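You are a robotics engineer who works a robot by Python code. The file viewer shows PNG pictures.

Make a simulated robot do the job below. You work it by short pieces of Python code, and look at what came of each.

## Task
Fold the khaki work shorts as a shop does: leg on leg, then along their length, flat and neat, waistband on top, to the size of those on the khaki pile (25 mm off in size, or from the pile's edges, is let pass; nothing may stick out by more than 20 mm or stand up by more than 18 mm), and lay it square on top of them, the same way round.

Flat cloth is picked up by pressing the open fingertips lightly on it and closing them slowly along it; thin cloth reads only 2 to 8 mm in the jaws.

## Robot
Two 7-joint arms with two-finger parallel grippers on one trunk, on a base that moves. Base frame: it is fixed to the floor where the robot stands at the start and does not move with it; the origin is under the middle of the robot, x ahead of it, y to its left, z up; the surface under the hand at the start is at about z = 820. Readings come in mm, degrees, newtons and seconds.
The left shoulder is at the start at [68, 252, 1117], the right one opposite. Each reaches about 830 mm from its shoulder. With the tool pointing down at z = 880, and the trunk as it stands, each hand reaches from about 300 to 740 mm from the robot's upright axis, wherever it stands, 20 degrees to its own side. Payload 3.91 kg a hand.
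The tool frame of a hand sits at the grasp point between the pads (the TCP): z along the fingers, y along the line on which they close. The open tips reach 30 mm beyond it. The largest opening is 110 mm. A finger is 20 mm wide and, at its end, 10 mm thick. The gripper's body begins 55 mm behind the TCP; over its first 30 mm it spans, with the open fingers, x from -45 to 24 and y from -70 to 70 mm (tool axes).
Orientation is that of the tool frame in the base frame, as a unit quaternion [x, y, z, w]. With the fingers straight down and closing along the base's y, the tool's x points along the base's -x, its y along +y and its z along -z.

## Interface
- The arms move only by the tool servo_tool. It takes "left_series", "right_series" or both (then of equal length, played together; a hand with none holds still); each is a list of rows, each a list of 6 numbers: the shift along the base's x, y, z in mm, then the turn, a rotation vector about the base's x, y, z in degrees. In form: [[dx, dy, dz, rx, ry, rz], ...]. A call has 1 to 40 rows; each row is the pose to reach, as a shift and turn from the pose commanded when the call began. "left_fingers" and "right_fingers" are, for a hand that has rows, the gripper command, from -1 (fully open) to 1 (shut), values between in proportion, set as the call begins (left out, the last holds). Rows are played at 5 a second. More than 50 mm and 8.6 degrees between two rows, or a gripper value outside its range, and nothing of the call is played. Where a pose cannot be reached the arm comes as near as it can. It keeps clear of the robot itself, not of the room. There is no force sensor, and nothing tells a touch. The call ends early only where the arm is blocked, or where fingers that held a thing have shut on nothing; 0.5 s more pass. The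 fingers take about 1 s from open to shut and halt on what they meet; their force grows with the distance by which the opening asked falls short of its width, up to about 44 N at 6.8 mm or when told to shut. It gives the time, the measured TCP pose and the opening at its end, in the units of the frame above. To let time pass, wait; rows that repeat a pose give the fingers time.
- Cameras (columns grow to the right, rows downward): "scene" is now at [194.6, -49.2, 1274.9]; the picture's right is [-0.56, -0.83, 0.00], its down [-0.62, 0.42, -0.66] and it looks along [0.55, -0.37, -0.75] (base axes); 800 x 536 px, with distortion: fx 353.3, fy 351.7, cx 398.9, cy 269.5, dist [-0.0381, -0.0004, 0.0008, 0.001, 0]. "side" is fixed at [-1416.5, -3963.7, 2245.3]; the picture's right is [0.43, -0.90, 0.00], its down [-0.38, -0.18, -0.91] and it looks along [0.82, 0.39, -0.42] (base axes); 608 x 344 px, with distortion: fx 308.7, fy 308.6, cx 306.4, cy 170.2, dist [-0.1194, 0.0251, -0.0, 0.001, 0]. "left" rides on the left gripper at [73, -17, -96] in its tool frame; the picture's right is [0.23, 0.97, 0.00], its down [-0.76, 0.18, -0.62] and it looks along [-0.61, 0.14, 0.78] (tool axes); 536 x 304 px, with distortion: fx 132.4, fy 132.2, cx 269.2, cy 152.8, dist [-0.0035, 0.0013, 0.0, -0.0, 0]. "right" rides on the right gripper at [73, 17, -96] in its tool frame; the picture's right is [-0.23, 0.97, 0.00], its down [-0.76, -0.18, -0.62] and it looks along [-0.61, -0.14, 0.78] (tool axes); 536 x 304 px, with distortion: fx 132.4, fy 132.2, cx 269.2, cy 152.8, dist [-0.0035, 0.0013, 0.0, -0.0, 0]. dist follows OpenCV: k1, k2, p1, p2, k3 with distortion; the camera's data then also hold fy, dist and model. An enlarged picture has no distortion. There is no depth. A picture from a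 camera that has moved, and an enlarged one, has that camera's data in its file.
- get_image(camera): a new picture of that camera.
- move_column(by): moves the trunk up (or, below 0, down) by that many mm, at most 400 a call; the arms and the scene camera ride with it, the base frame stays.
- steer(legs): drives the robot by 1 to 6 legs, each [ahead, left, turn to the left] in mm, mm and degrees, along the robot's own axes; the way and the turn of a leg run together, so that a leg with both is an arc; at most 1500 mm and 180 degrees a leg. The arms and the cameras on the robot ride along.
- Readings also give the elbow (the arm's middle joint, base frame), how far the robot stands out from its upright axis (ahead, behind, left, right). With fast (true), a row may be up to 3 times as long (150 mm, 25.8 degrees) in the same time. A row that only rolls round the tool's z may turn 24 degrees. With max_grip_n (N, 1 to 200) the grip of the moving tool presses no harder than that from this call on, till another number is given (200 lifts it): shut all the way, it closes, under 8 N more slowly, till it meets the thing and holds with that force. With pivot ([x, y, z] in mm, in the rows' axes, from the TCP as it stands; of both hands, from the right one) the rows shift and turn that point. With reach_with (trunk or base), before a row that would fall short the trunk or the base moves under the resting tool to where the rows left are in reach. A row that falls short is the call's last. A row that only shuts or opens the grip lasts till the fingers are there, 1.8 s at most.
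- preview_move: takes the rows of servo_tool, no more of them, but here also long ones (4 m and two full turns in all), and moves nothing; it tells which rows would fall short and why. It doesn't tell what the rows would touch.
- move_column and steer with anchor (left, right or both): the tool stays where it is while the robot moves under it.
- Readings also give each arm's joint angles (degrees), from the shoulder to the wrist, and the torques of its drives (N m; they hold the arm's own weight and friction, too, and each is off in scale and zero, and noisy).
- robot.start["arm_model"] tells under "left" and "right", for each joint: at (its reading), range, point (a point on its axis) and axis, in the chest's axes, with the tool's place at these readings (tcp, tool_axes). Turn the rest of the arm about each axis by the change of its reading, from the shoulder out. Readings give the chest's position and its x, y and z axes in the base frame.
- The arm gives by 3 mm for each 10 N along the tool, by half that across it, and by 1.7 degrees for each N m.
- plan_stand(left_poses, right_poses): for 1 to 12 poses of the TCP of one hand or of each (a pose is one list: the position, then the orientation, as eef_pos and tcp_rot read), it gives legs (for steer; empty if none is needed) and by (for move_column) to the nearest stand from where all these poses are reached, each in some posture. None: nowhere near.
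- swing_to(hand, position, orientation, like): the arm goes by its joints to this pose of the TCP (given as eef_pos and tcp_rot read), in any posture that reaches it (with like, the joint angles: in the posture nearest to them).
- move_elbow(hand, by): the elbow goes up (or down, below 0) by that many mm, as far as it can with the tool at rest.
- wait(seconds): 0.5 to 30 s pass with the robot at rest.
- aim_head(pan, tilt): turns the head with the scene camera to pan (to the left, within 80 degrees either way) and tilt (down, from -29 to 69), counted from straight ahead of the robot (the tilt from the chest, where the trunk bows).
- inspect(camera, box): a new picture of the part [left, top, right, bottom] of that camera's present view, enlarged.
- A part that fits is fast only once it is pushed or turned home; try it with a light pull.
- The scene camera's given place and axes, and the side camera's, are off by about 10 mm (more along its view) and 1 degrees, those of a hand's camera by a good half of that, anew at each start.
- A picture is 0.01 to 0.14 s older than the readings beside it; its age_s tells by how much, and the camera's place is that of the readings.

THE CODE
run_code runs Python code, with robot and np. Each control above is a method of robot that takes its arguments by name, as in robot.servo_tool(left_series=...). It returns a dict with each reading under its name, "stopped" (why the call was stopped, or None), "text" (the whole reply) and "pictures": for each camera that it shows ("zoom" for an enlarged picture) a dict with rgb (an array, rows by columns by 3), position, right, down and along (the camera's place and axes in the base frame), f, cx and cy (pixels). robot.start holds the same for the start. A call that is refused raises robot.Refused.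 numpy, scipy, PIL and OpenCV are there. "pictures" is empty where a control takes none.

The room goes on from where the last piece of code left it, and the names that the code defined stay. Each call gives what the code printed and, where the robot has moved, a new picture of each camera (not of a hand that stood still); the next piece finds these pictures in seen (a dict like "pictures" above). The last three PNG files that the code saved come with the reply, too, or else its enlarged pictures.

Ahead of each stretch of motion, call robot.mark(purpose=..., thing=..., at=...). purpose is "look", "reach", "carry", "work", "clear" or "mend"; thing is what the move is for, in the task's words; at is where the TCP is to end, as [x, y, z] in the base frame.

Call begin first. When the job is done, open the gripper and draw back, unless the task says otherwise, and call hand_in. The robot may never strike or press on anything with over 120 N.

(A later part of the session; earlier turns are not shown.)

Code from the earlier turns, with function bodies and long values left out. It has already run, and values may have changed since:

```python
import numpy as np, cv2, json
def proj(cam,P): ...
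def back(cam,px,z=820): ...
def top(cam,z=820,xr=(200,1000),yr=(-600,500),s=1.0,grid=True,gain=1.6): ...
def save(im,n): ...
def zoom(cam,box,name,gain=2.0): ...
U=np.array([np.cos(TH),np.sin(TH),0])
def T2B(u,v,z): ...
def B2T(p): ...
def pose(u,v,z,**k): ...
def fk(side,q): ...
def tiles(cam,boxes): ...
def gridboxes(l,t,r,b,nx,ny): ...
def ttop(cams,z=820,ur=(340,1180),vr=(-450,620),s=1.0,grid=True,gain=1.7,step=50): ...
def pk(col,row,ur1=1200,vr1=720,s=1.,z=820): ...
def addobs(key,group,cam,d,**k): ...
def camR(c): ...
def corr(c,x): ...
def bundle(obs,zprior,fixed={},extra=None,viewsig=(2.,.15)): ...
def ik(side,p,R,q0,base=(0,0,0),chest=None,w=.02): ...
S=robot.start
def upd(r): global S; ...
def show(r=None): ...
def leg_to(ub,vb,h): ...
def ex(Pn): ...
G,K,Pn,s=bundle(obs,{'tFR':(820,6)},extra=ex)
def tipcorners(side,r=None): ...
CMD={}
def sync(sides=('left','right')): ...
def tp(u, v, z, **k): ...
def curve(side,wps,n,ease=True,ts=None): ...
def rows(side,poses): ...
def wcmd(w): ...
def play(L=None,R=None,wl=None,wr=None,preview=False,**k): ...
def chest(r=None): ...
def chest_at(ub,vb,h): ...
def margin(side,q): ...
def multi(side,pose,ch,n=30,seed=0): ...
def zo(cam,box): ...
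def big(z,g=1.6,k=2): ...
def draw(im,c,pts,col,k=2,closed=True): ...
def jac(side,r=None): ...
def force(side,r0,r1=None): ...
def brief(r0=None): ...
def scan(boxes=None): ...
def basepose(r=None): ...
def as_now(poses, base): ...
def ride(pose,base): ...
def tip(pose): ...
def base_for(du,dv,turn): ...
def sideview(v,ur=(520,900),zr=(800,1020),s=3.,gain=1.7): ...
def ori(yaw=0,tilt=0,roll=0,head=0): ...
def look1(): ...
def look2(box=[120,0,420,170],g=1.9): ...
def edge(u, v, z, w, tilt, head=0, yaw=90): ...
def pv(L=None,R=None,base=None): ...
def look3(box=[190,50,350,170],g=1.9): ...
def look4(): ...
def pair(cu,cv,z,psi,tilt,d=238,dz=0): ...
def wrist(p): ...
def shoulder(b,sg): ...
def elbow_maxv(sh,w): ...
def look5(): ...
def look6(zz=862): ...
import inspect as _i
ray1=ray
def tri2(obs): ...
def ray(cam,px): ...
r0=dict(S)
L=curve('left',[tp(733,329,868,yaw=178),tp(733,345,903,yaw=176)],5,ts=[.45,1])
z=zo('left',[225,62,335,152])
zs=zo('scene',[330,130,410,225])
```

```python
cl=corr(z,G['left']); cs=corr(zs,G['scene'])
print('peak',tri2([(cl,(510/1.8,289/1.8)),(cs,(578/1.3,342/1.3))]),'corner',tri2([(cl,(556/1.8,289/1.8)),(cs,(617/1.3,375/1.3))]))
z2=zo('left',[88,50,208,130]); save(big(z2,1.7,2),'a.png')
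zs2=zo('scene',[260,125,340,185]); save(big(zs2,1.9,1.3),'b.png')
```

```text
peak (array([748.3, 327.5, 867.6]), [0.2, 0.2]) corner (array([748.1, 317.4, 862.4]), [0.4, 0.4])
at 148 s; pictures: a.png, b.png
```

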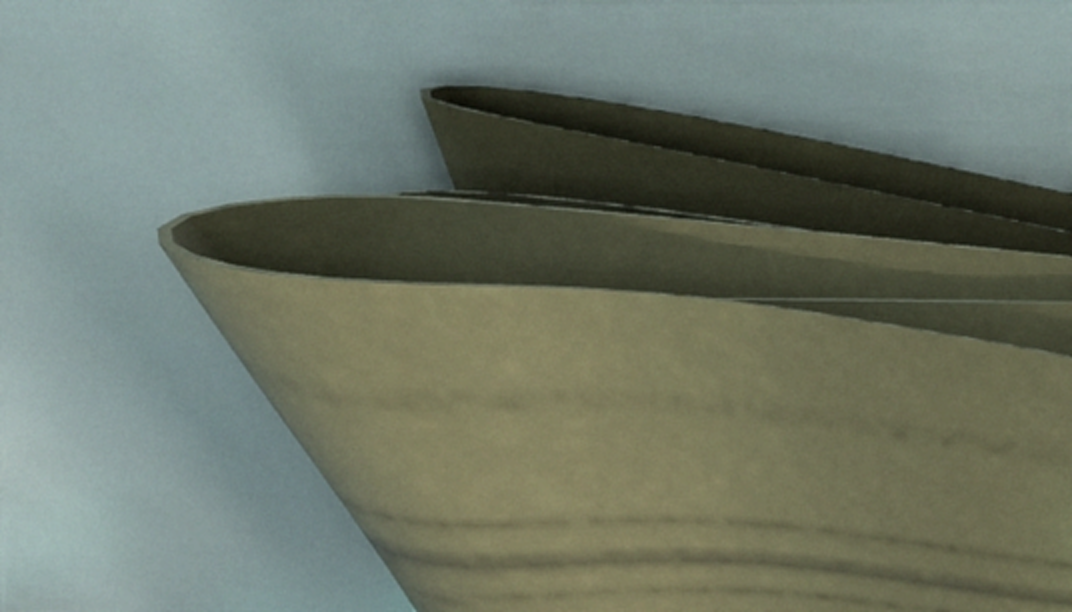

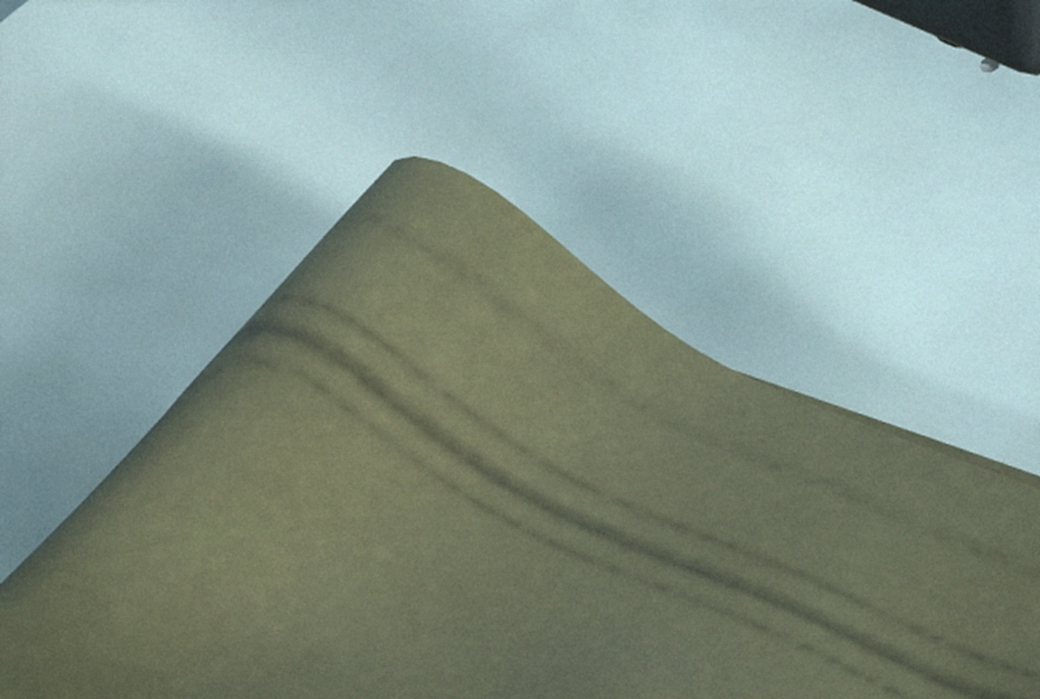

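```python
cl2=corr(z2,G['left']); cs2=corr(zs2,G['scene'])
eL=np.array([(159,232),(163,245),(176,256),(200,263),(250,273),(330,281),(450,285),(560,288),(650,293),(750,301),(850,315),(950,334),(1060,354)])/2
eS=np.array([(394,161),(414,156),(440,162),(480,180),(520,209),(580,258),(640,310),(690,346),(735,370),(850,410),(1030,473)])/1.3
def dens(e,n=400):
    t=np.r_[0,np.cumsum(np.linalg.norm(np.diff(e,axis=0),axis=1))]; s=np.linspace(0,t[-1],n); return np.c_[np.interp(s,t,e[:,0]),np.interp(s,t,e[:,1])]
dL=dens(eL)
for p in eS:
    best=min([(tri2([(cl2,q),(cs2,p)])) for q in dL],key=lambda x:x[1][0]); print(p.round(),best)
# loop outline on the plane u=const
for u0 in (745,752):
    out=[]
    for q in np.array([(159,232),(176,256),(250,273),(450,285),(180,213),(250,199),(330,194),(450,197),(700,218),(421,92),(450,85)])/2:
        o,d=ray1(cl2,q); t=(u0-o@U)/(d@U); out.append(tuple(B2T(o+t*d).round()[1:]))
    print(u0,[(int(a),int(b)) for a,b in out])
```

```text
[303. 124.] (array([746.4, 509.8, 876.5]), [0.0, 0.0])
[318. 120.] (array([747. , 505.7, 878.5]), [0.0, 0.0])
[338. 125.] (array([747.3, 500.7, 879. ]), [0.0, 0.0])
[369. 138.] (array([747.7, 493.4, 878.2]), [0.0, 0.0])
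[400. 161.] (array([747.9, 486.7, 875.3]), [0.0, 0.0])
[446. 198.] (array([748.1, 476.8, 870. ]), [0.0, 0.0])
[492. 238.] (array([747.9, 466.5, 864.4]), [0.0, 0.0])
[531. 266.] (array([747.9, 457.7, 861.1]), [0.0, 0.0])
[565. 285.] (array([748. , 449.6, 859.7]), [0.1, 0.1])
[654. 315.] (array([748.3, 427.7, 860.7]), [0.0, 0.0])
[792. 364.] (array([750.4, 402.3, 860.7]), [5.6, 5.6])
745 [(531, 863), (521, 871), (510, 873), (491, 865), (537, 853), (538, 841), (534, 831), (523, 821), (491, 807), (589, 740), (593, 727)]
752 [(508, 884), (499, 891), (490, 892), (473, 886), (513, 875), (514, 865), (511, 856), (502, 847), (473, 835), (559, 777), (562, 765)]
at 148 s; pictures: none, as the robot has not moved
```

```python
L=curve('left',[tp(730,420,915,yaw=135),tp(720,503,903,yaw=90)],15)
pr=CMD['right']; R=curve('right',[(pr[0]+T2B(-50,-20,70),pr[1])],15)
print(pv(L,R)); b=basepose(); print(b,[round(elbow_maxv(shoulder(b,1),wrist(p))) for p in L])
print(max(np.degrees((L[i+1][1]*L[i][1].inv()).magnitude()) for i in range(len(L)-1)))
```

```text
every row is in reach
(np.float64(200.22165055906925), np.float64(9.47315403664302), np.float64(15.2)) [486, 489, 492, 496, 500, 504, 508, 511, 515, 518, 521, 523, 525, 527, 528]
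7.148772984799736
at 148 s; pictures: scene, side
```

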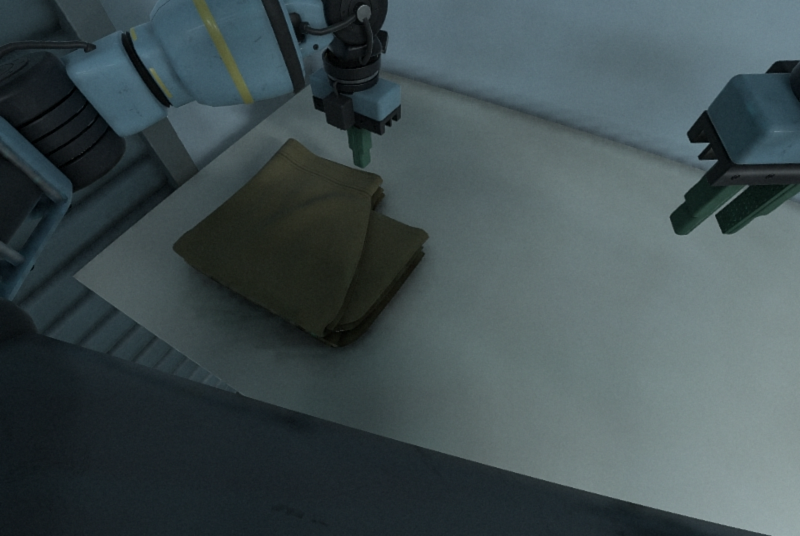

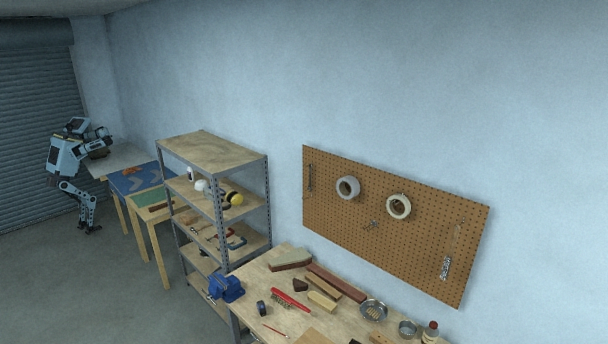

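```python
robot.mark(purpose='reach',thing='raised centre fold of the khaki work shorts',at=[float(x) for x in L[-1][0]])
play(L,R,wl=24,wr=70); show(); print(B2T(np.array(S['left_elbow'])))
save(sideview(280,ur=(420,820),zr=(800,970),s=3),'b.png')
l=robot.get_image(camera='left')['pictures']['left']; save(big(l,1.5,2),'a.png')
zs=zo('scene',[160,110,440,360]); save(big(zs,1.7,1.3),'c.png')
```

```text
t 151.9 stopped None base [200.2   9.5] 15.2 chest [ 248.1   22.5 1127. ] bow 28.4
left tcp [719.6 502.8 933.1] tip [719.6 502.7 903.1] zax [ 0. -0. -1.] yax [-1. -0. -0.] w 24.0 q [114.  40. -80.  66. -96.  95. -80.] tau [21.03, 1.76, 6.53, 0.76, 0.2, 0.24, -0.02]
right tcp [ 626.1  -68.5 1139.6] tip [ 631.2  -69.2 1110. ] zax [ 0.17 -0.02 -0.99] yax [-0.45  0.89 -0.1 ] w 69.9 q [ 147.   44.  -82.  121.  113. -105.   67.] tau [17.08, -0.83, 9.82, -3.64, -0.14, 0.06, -0.04]
[ 412.60128366  527.11060578 1101.2       ]
at 152 s; pictures: scene, right, left, side, b.png, a.png, c.png
```

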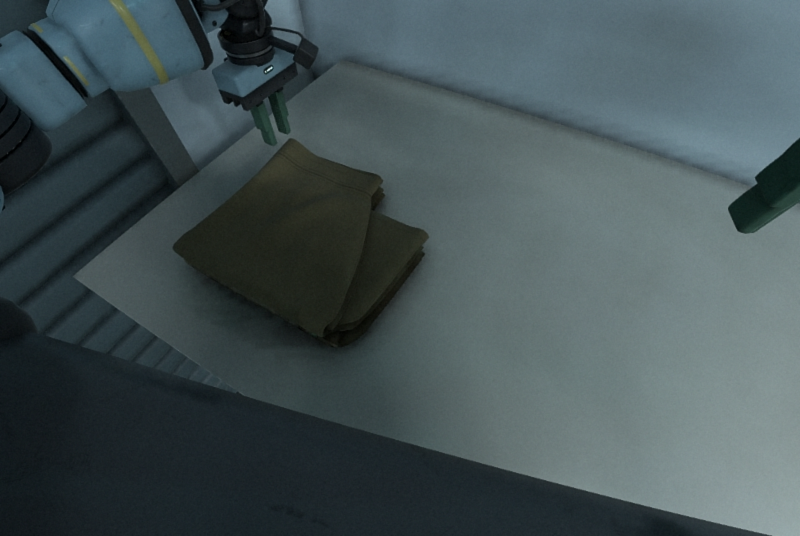

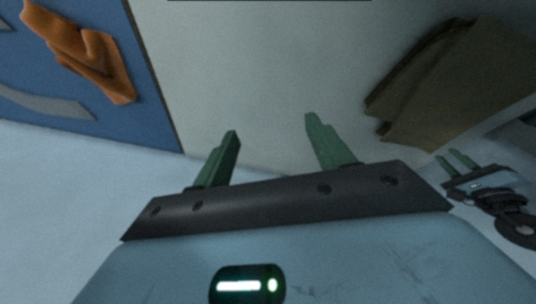

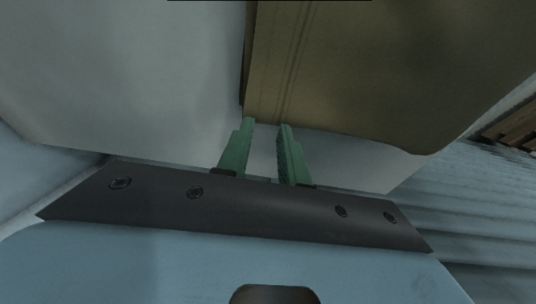

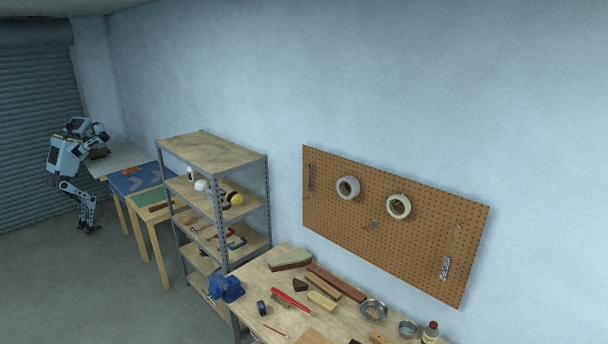

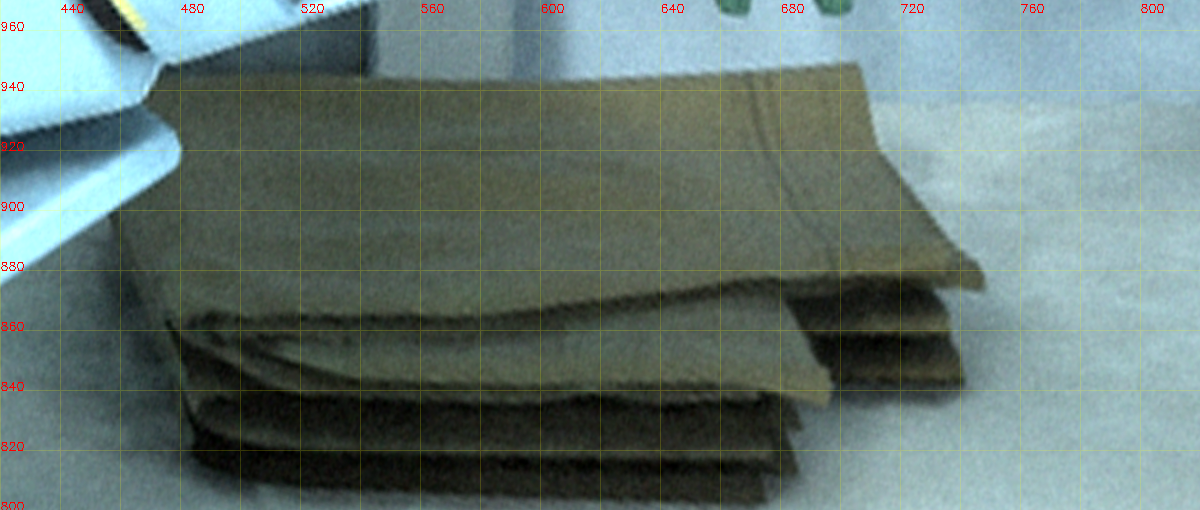

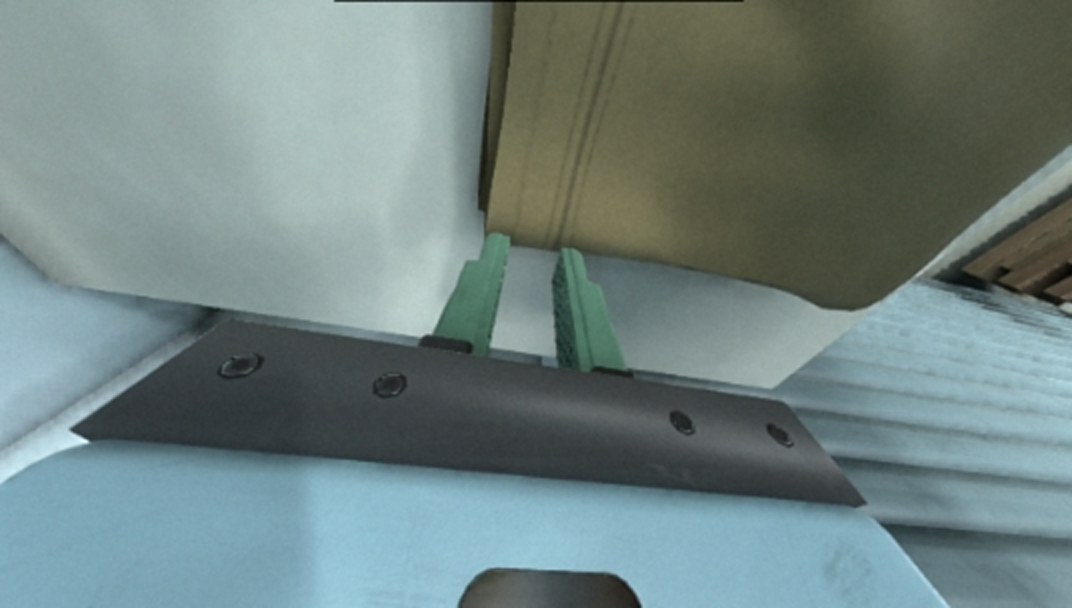

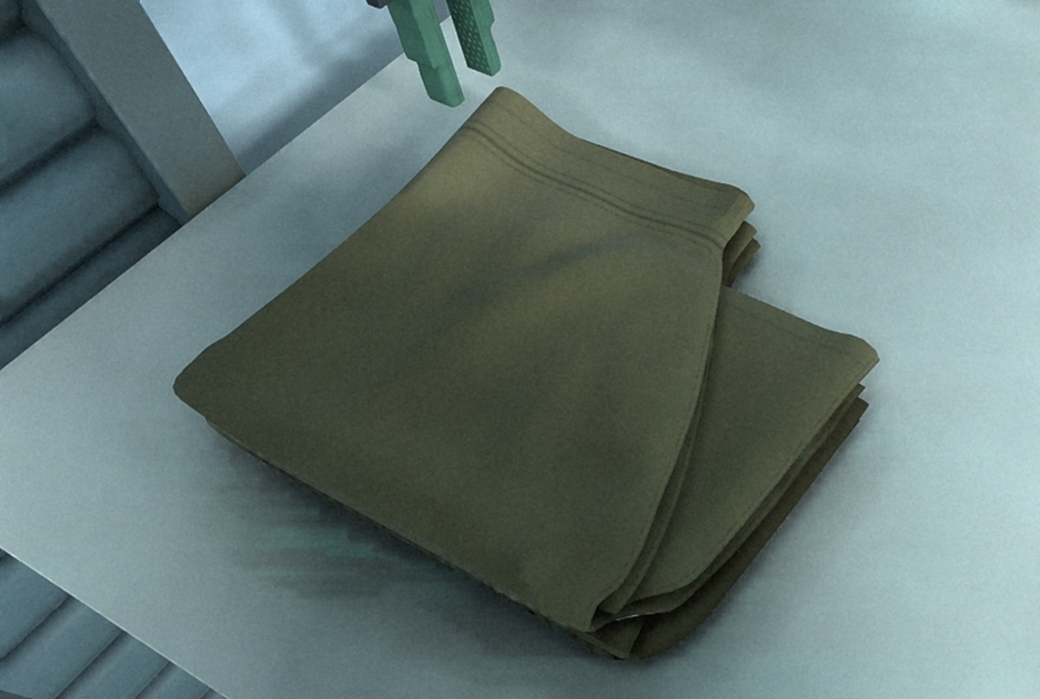

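```python
r0=dict(S)
L=curve('left',[tp(721,502,857,yaw=90)],6)
robot.mark(purpose='work',thing='press the centre fold of the khaki work shorts flat at the waistband',at=[float(x) for x in L[-1][0]])
play(L); brief(r0)
save(sideview(280,ur=(420,820),zr=(800,970),s=3),'b.png')
l=robot.get_image(camera='left')['pictures']['left']; save(big(l,1.5,2),'a.png')
zs=zo('scene',[160,110,440,360]); save(big(zs,1.7,1.3),'c.png')
```

```text
l tipz 857.0 err [-0.2  0.4  5.6] w 24.0 tau [15.64, 0.83, 4.46, 1.27] F [0.2 1.9 8.8] | r tipz 1109.1 err [-1.3 -0.9  0.7] w 69.9 tau [17.01, -1.14, 9.49, -3.33] F [ 0.6 -0.4  0.8] chest z 1127.0
at 153 s; pictures: scene, left, side, b.png, a.png, c.png
```

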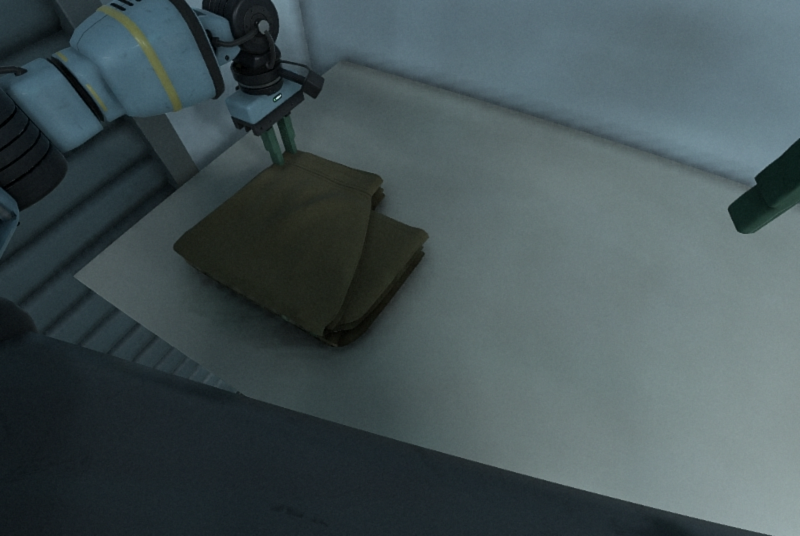

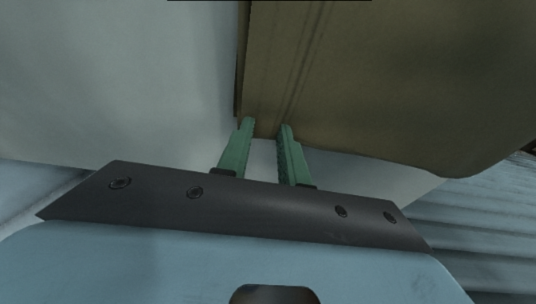

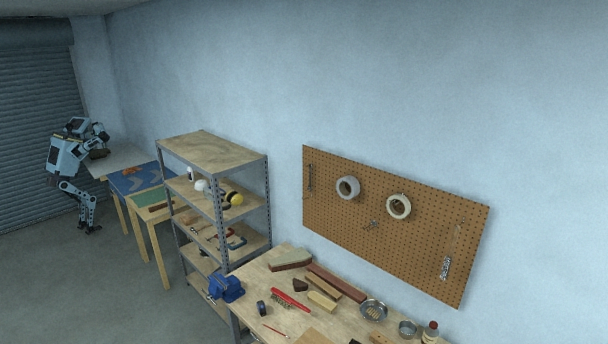

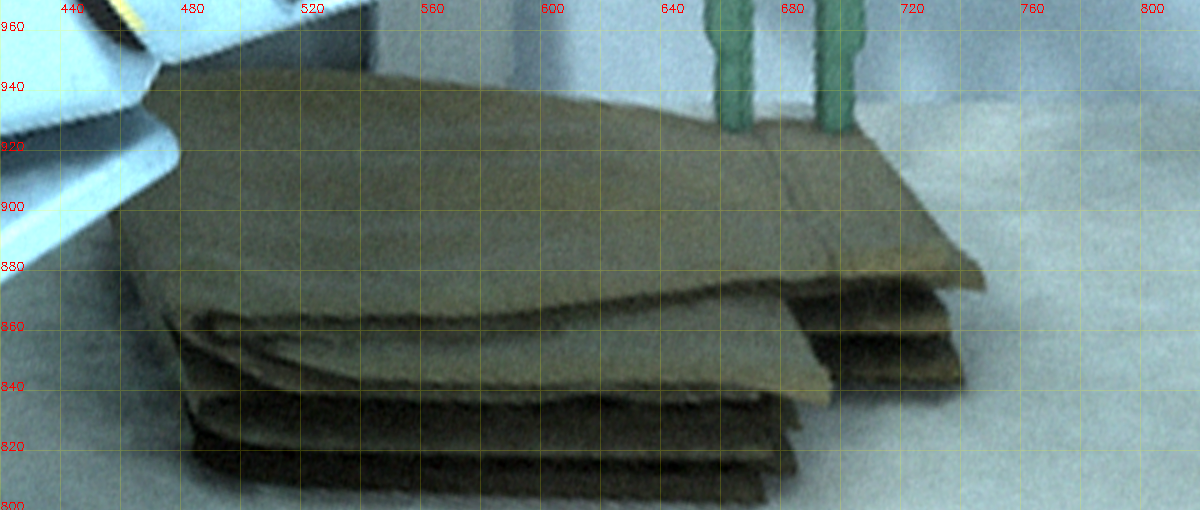

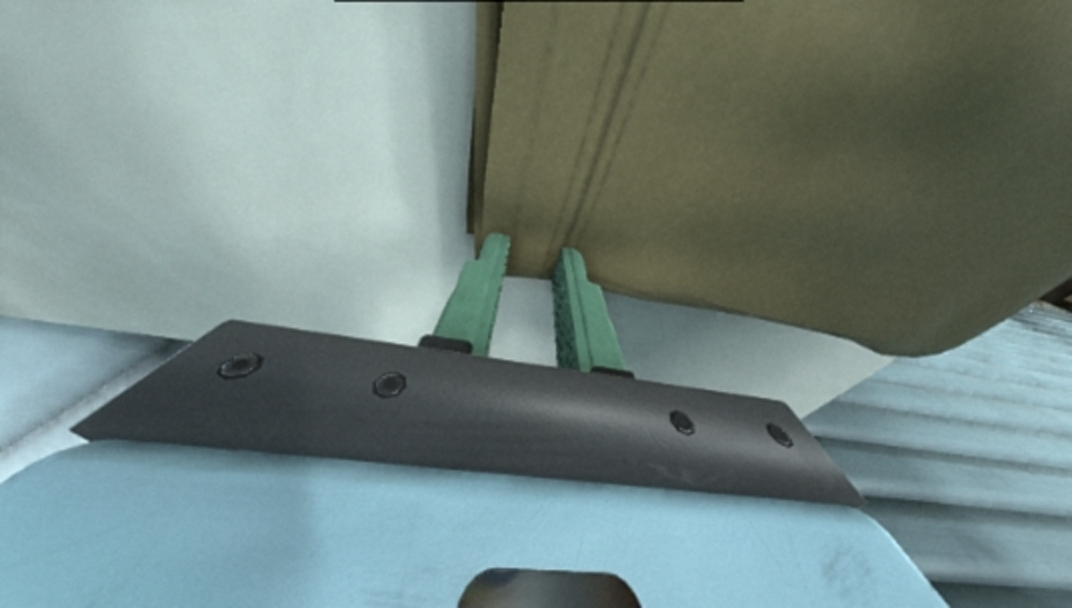

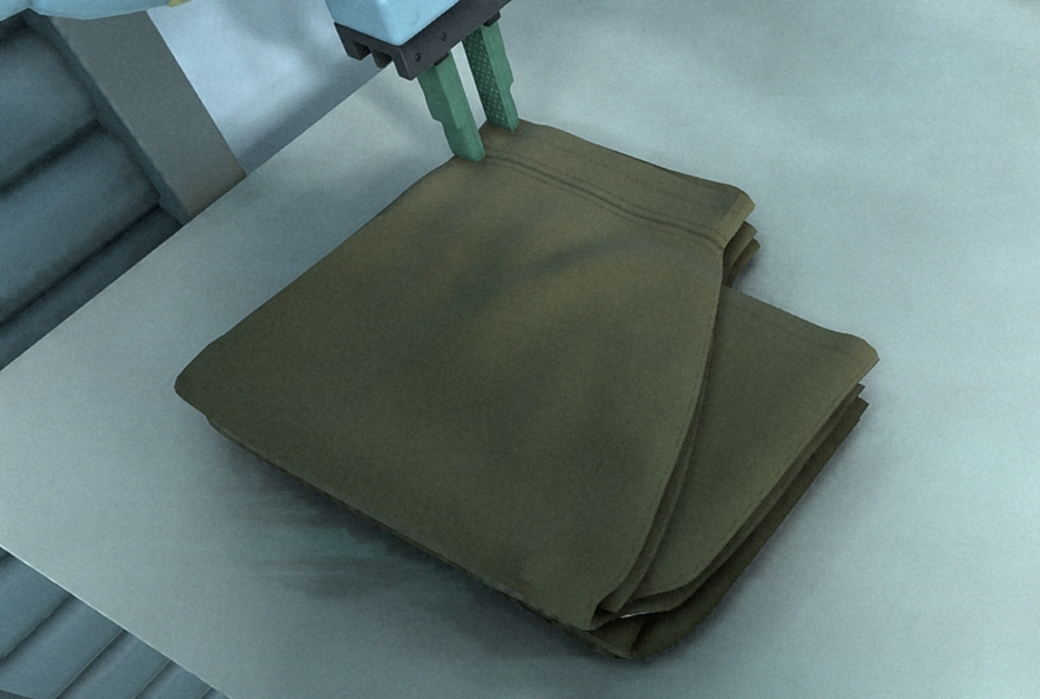

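```python
cl=corr(l,G['left']); cs=corr(zs,G['scene'])
zl=zo('left',[340,110,536,220]); czl=corr(zl,G['left']); save(big(zl,2.2,2),'a.png')
zs3=zo('scene',[160,190,260,290]); cs3=corr(zs3,G['scene']); save(big(zs3,2.6,1.3),'b.png')
eL=np.array([(600,290),(650,299),(700,307),(750,316),(800,326),(840,337),(870,350),(900,356),(935,354),(960,345)])/2
eS=np.array([(440,166),(400,197),(350,238),(300,277),(250,318),(215,343),(190,365),(175,385)])/1.3
def ray1(c,uv):
    d=ray(c,uv)[0]; return np.array(c['position']),d/np.linalg.norm(d)
dL=dens(eL)
for p in eS:
    best=min([(tri2([(cl,q),(cs,p)])) for q in dL],key=lambda x:x[1][0]); print(p.round(),best)
for zz in (865,875): print(zz,[tuple(B2T(p)[:2].round()) for p in back(cs,eS,zz)])
```

```text
[338. 128.] (array([681.7, 508.4, 861.5]), [0.8, 0.8])
[308. 152.] (array([645.6, 506. , 865.1]), [0.0, 0.0])
[269. 183.] (array([600.8, 499.9, 872.3]), [0.0, 0.0])
[231. 213.] (array([562.6, 498.2, 876.2]), [0.0, 0.0])
[192. 245.] (array([529.1, 503.3, 872.6]), [0.0, 0.0])
[165. 264.] (array([507.2, 505.1, 873.6]), [0.0, 0.0])
[146. 281.] (array([490.8, 506.4, 871.9]), [0.2, 0.2])
[135. 296.] (array([479.6, 510.5, 865. ]), [0.0, 0.0])
865 [(np.float64(679.0), np.float64(504.0)), (np.float64(646.0), np.float64(506.0)), (np.float64(605.0), np.float64(508.0)), (np.float64(568.0), np.float64(510.0)), (np.float64(532.0), np.float64(512.0)), (np.float64(510.0), np.float64(514.0)), (np.float64(493.0), np.float64(514.0)), (np.float64(480.0), np.float64(511.0))]
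875 [(np.float64(671.0), np.float64(493.0)), (np.float64(639.0), np.float64(495.0)), (np.float64(599.0), np.float64(497.0)), (np.float64(563.0), np.float64(500.0)), (np.float64(528.0), np.float64(501.0)), (np.float64(507.0), np.float64(504.0)), (np.float64(490.0), np.float64(503.0)), (np.float64(477.0), np.float64(500.0))]
at 153 s; pictures: a.png, b.png
```

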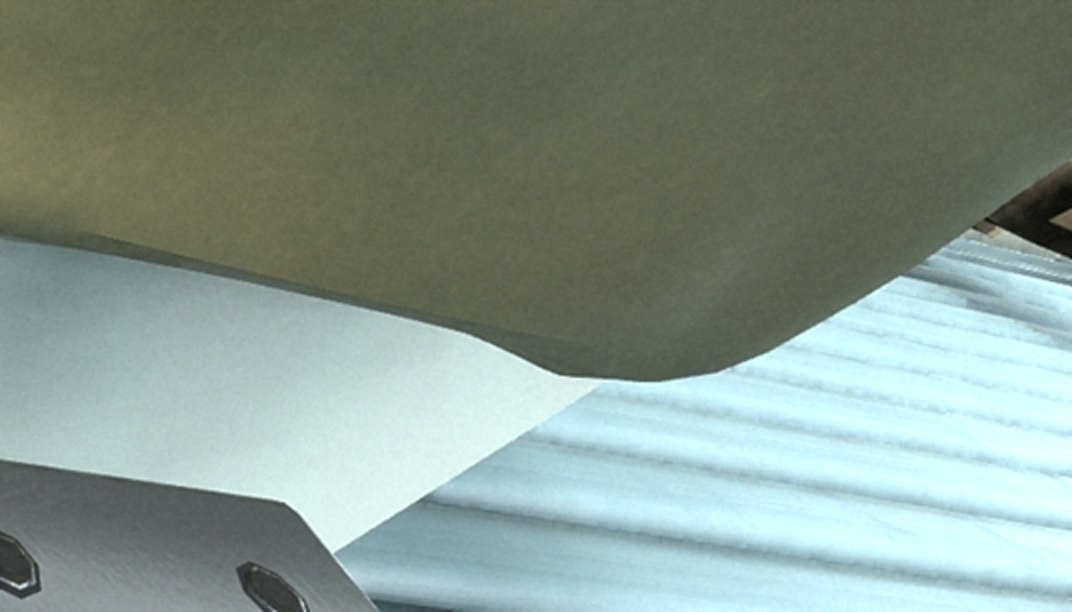

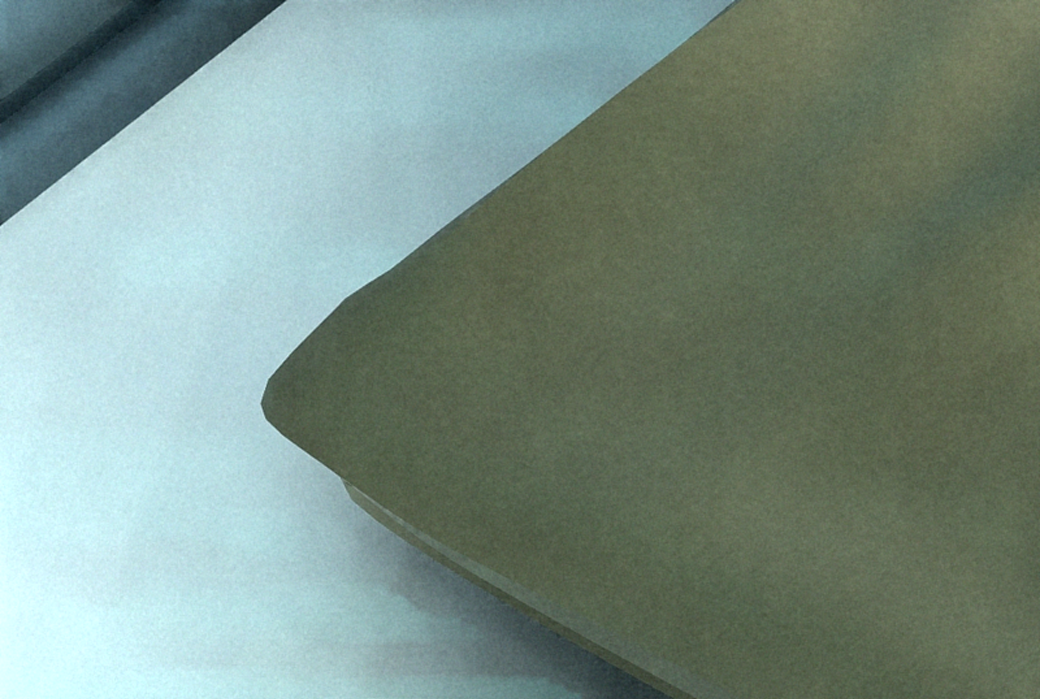

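```python
L=curve('left',[tp(721,502,870,yaw=90),tp(705,501,893,yaw=90),tp(640,498,899,yaw=90),tp(590,496,895,yaw=90)],9,ts=[.22,.42,.72,1])
print(pv(L)); b=basepose(); print([round(elbow_maxv(shoulder(b,1),wrist(p))) for p in L])
robot.mark(purpose='reach',thing='left edge of the khaki work shorts',at=[float(x) for x in L[-1][0]])
play(L[:2]) if False else None
play(L); brief(r0); print(B2T(np.array(S['left_elbow'])))
save(sideview(280,ur=(420,820),zr=(800,970),s=3),'b.png')
l=robot.get_image(camera='left')['pictures']['left']; save(big(l,1.5,2),'a.png')
zs=zo('scene',[160,110,440,360]); save(big(zs,1.7,1.3),'c.png')
```

```text
every row is in reach
[526, 527, 530, 540, 557, 572, 581, 587, 590]
l tipz 895.0 err [-0.9 -0.2  0.9] w 24.0 tau [14.42, 2.32, 7.68, 0.63] F [ 0.5 -0.1  8. ] | r tipz 1109.1 err [-0.6 -0.3  0.7] w 69.9 tau [17.25, -1.2, 9.85, -3.9] F [-0.2 -0.8 -0.4] chest z 1126.1
[ 295.51002562  589.68374131 1098.1       ]
at 156 s; pictures: scene, left, side, b.png, a.png, c.png
```

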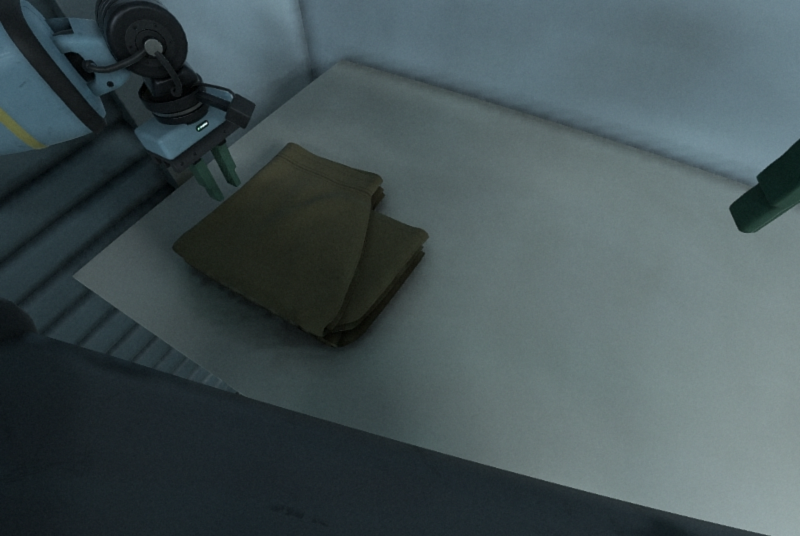

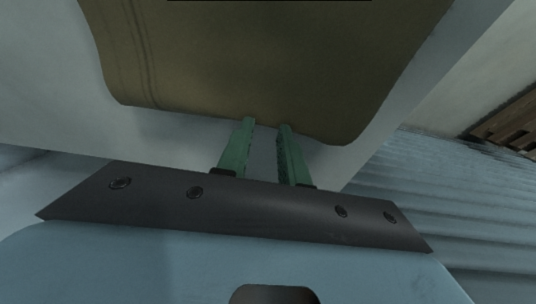

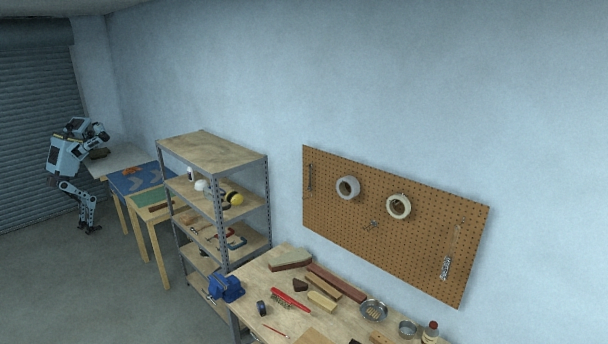

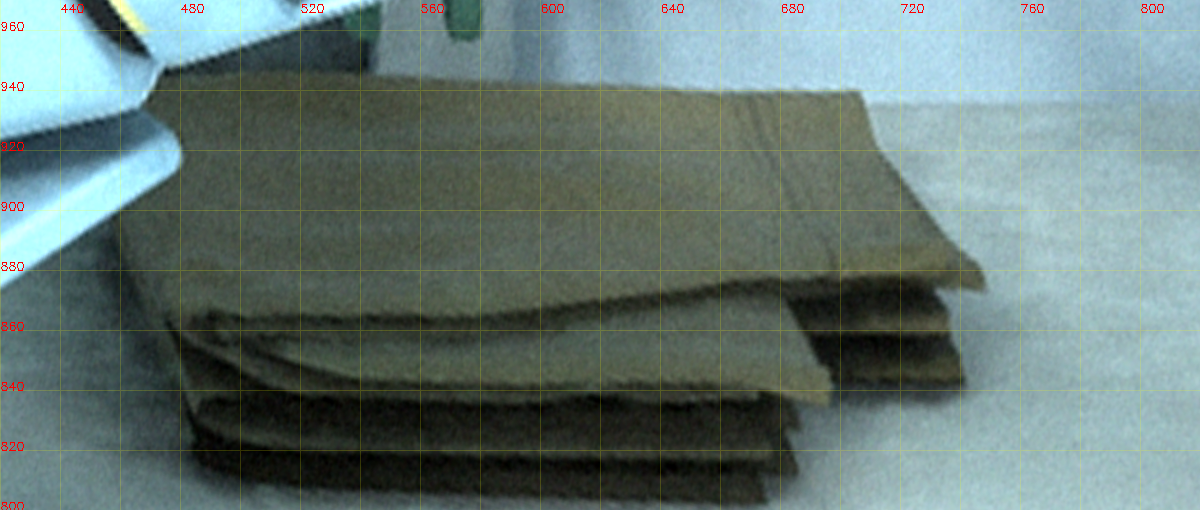

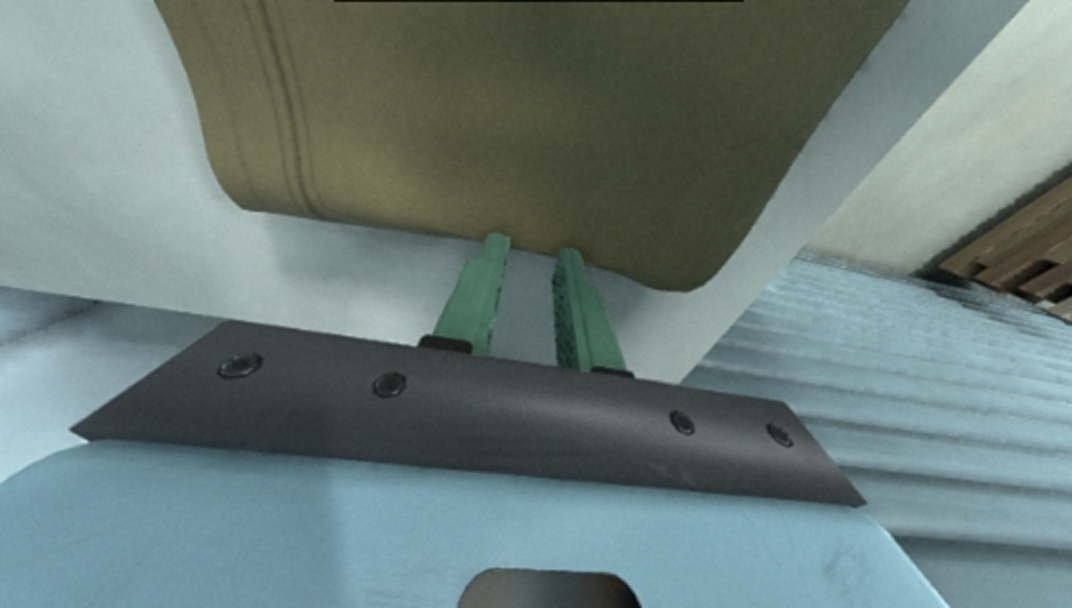

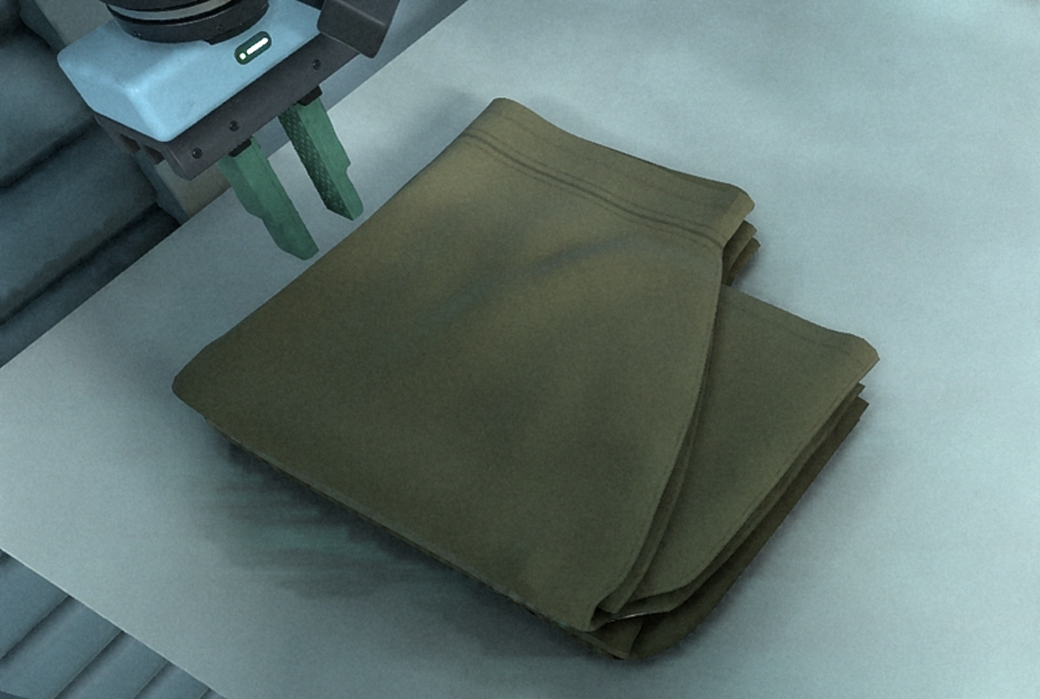

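```python
L=curve('left',[tp(558,497,891,yaw=90),tp(550,497,880,yaw=90),tp(550,497,862,yaw=90)],8,ts=[.4,.65,1])
t=pv(L); print(t); b=basepose(); ev=[round(elbow_maxv(shoulder(b,1),wrist(p))) for p in L]; print(ev)
if 'every row is in reach' in t and max(ev)<=610:
    robot.mark(purpose='work',thing='press the left edge of the khaki work shorts flat',at=[float(x) for x in L[-1][0]])
    r0=dict(S)
    play(L,wl=56); brief(r0); print(B2T(np.array(S['left_elbow'])))
    save(sideview(280,ur=(420,820),zr=(800,970),s=3),'b.png')
    l=robot.get_image(camera='left')['pictures']['left']; save(big(l,1.5,2),'a.png')
    zs=zo('scene',[160,110,440,360]); save(big(zs,1.7,1.3),'c.png')
```

```text
every row is in reach
[593, 595, 597, 599, 599, 599, 599, 599]
l tipz 862.0 err [-0.3  0.6  2.2] w 55.9 tau [11.67, 2.88, 6.4, 0.86] F [ 1.5 -0.1  4.8] | r tipz 1109.1 err [-0.4 -0.3  0.6] w 69.9 tau [17.5, -1.16, 10.01, -3.6] F [ 1.   0.3 -0.5] chest z 1126.2
[ 257.6080615   597.87465798 1090.        ]
at 158 s; pictures: scene, left, side, b.png, a.png, c.png
```

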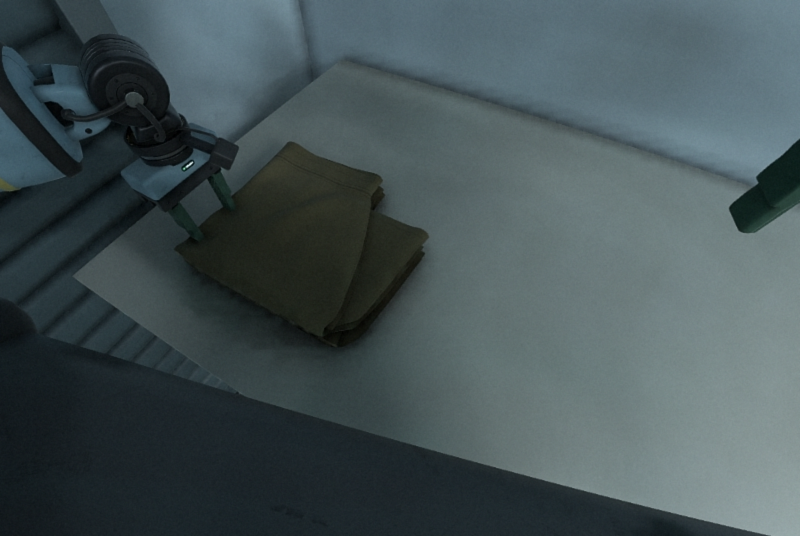

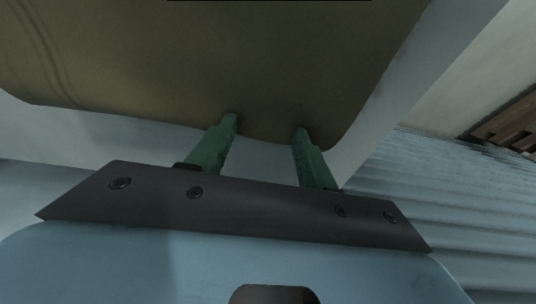

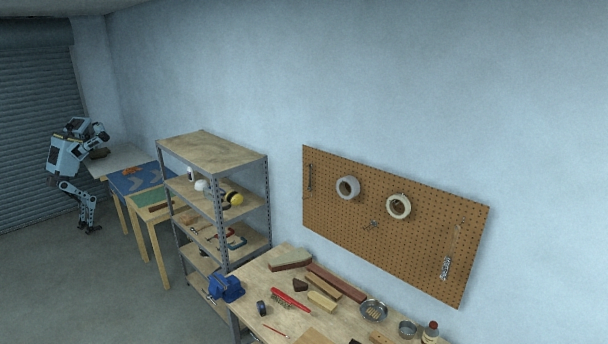

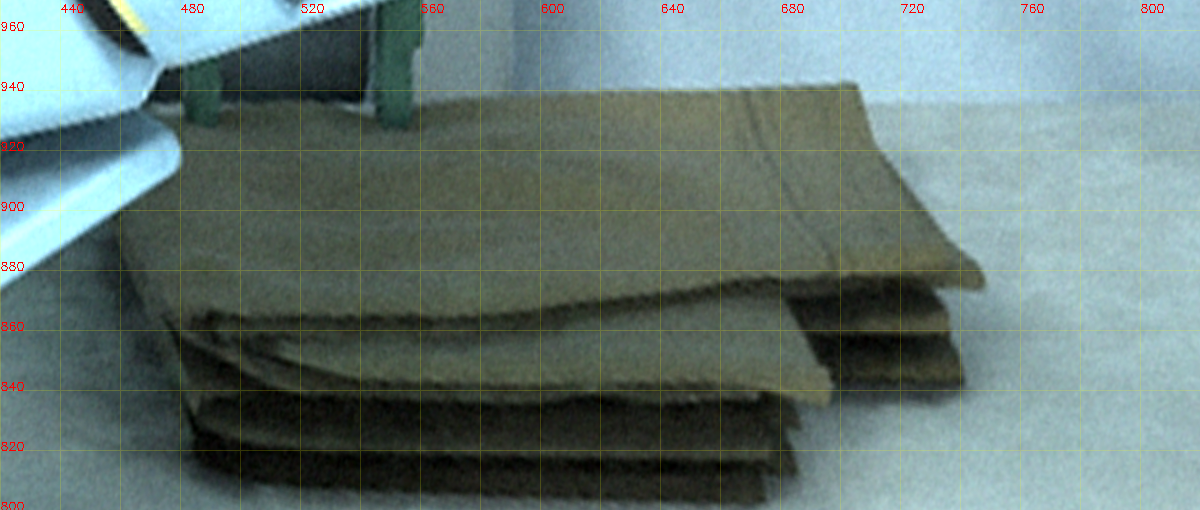

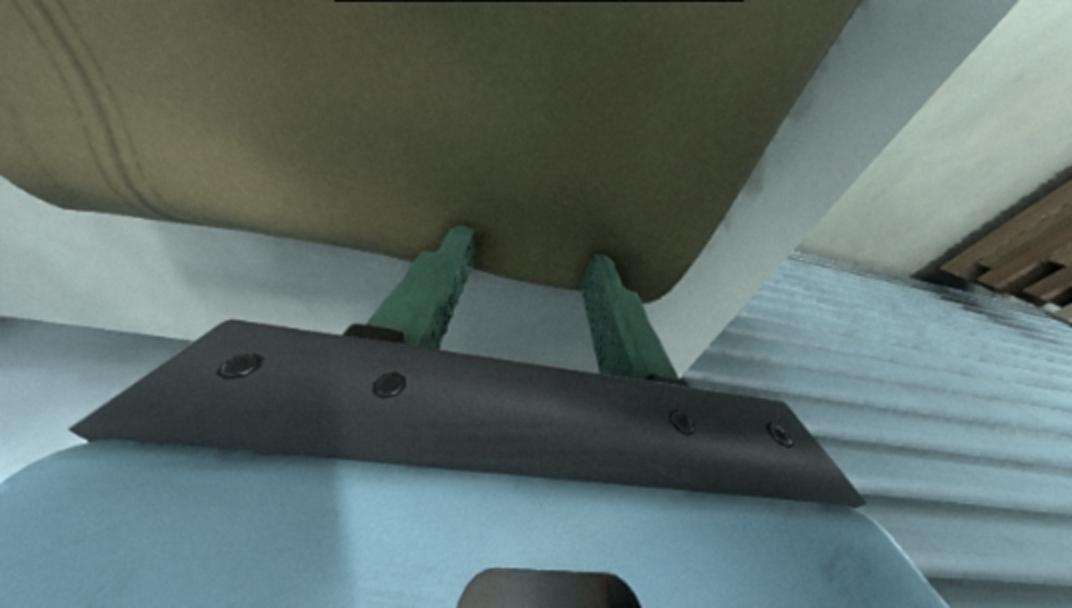

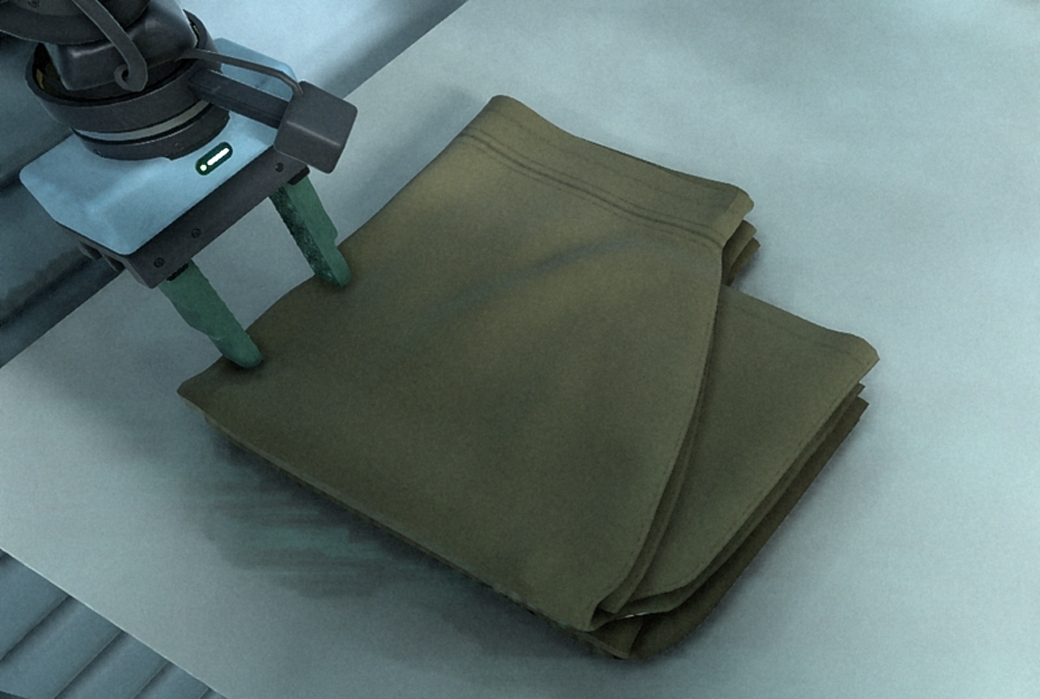

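```python
L=curve('left',[tp(550,497,858,yaw=90)],3,ease=False)
L=L+[L[-1]]*2
play(L); brief(r0)
L=curve('left',[tp(550,497,872,yaw=90),tp(556,490,905,yaw=89),tp(580,465,945,yaw=85)],7,ts=[.3,.62,1])
print(pv(L))
robot.mark(purpose='clear',thing='khaki work shorts',at=[float(x) for x in L[-1][0]])
play(L); brief(r0); print(B2T(np.array(S['left_elbow'])))
save(sideview(280,ur=(420,820),zr=(800,970),s=3),'b.png')
l=robot.get_image(camera='left')['pictures']['left']; save(big(l,1.5,2),'a.png')
zs=zo('scene',[160,110,440,360]); save(big(zs,1.7,1.3),'c.png')
```

```text
l tipz 858.0 err [-0.3  0.4  4.8] w 55.9 tau [9.56, 2.08, 5.03, 0.98] F [ 0.2  0.9 10.2] | r tipz 1109.1 err [-0.7 -0.7  0.5] w 69.9 tau [17.64, -1.14, 9.67, -3.57] F [ 0.9  0.7 -0.3] chest z 1126.2
every row is in reach
l tipz 945.0 err [-0.5 -0.5  0.6] w 55.9 tau [14.12, 2.11, 7.56, 0.7] F [-0.7  0.2  0.8] | r tipz 1109.1 err [-0.4 -0.2  0.5] w 69.9 tau [18.09, -0.94, 10.11, -3.76] F [ 0.9  0.9 -1.8] chest z 1127.7
[ 301.24717172  588.71670737 1113.        ]
at 161 s; pictures: scene, left, side, b.png, a.png, c.png
```

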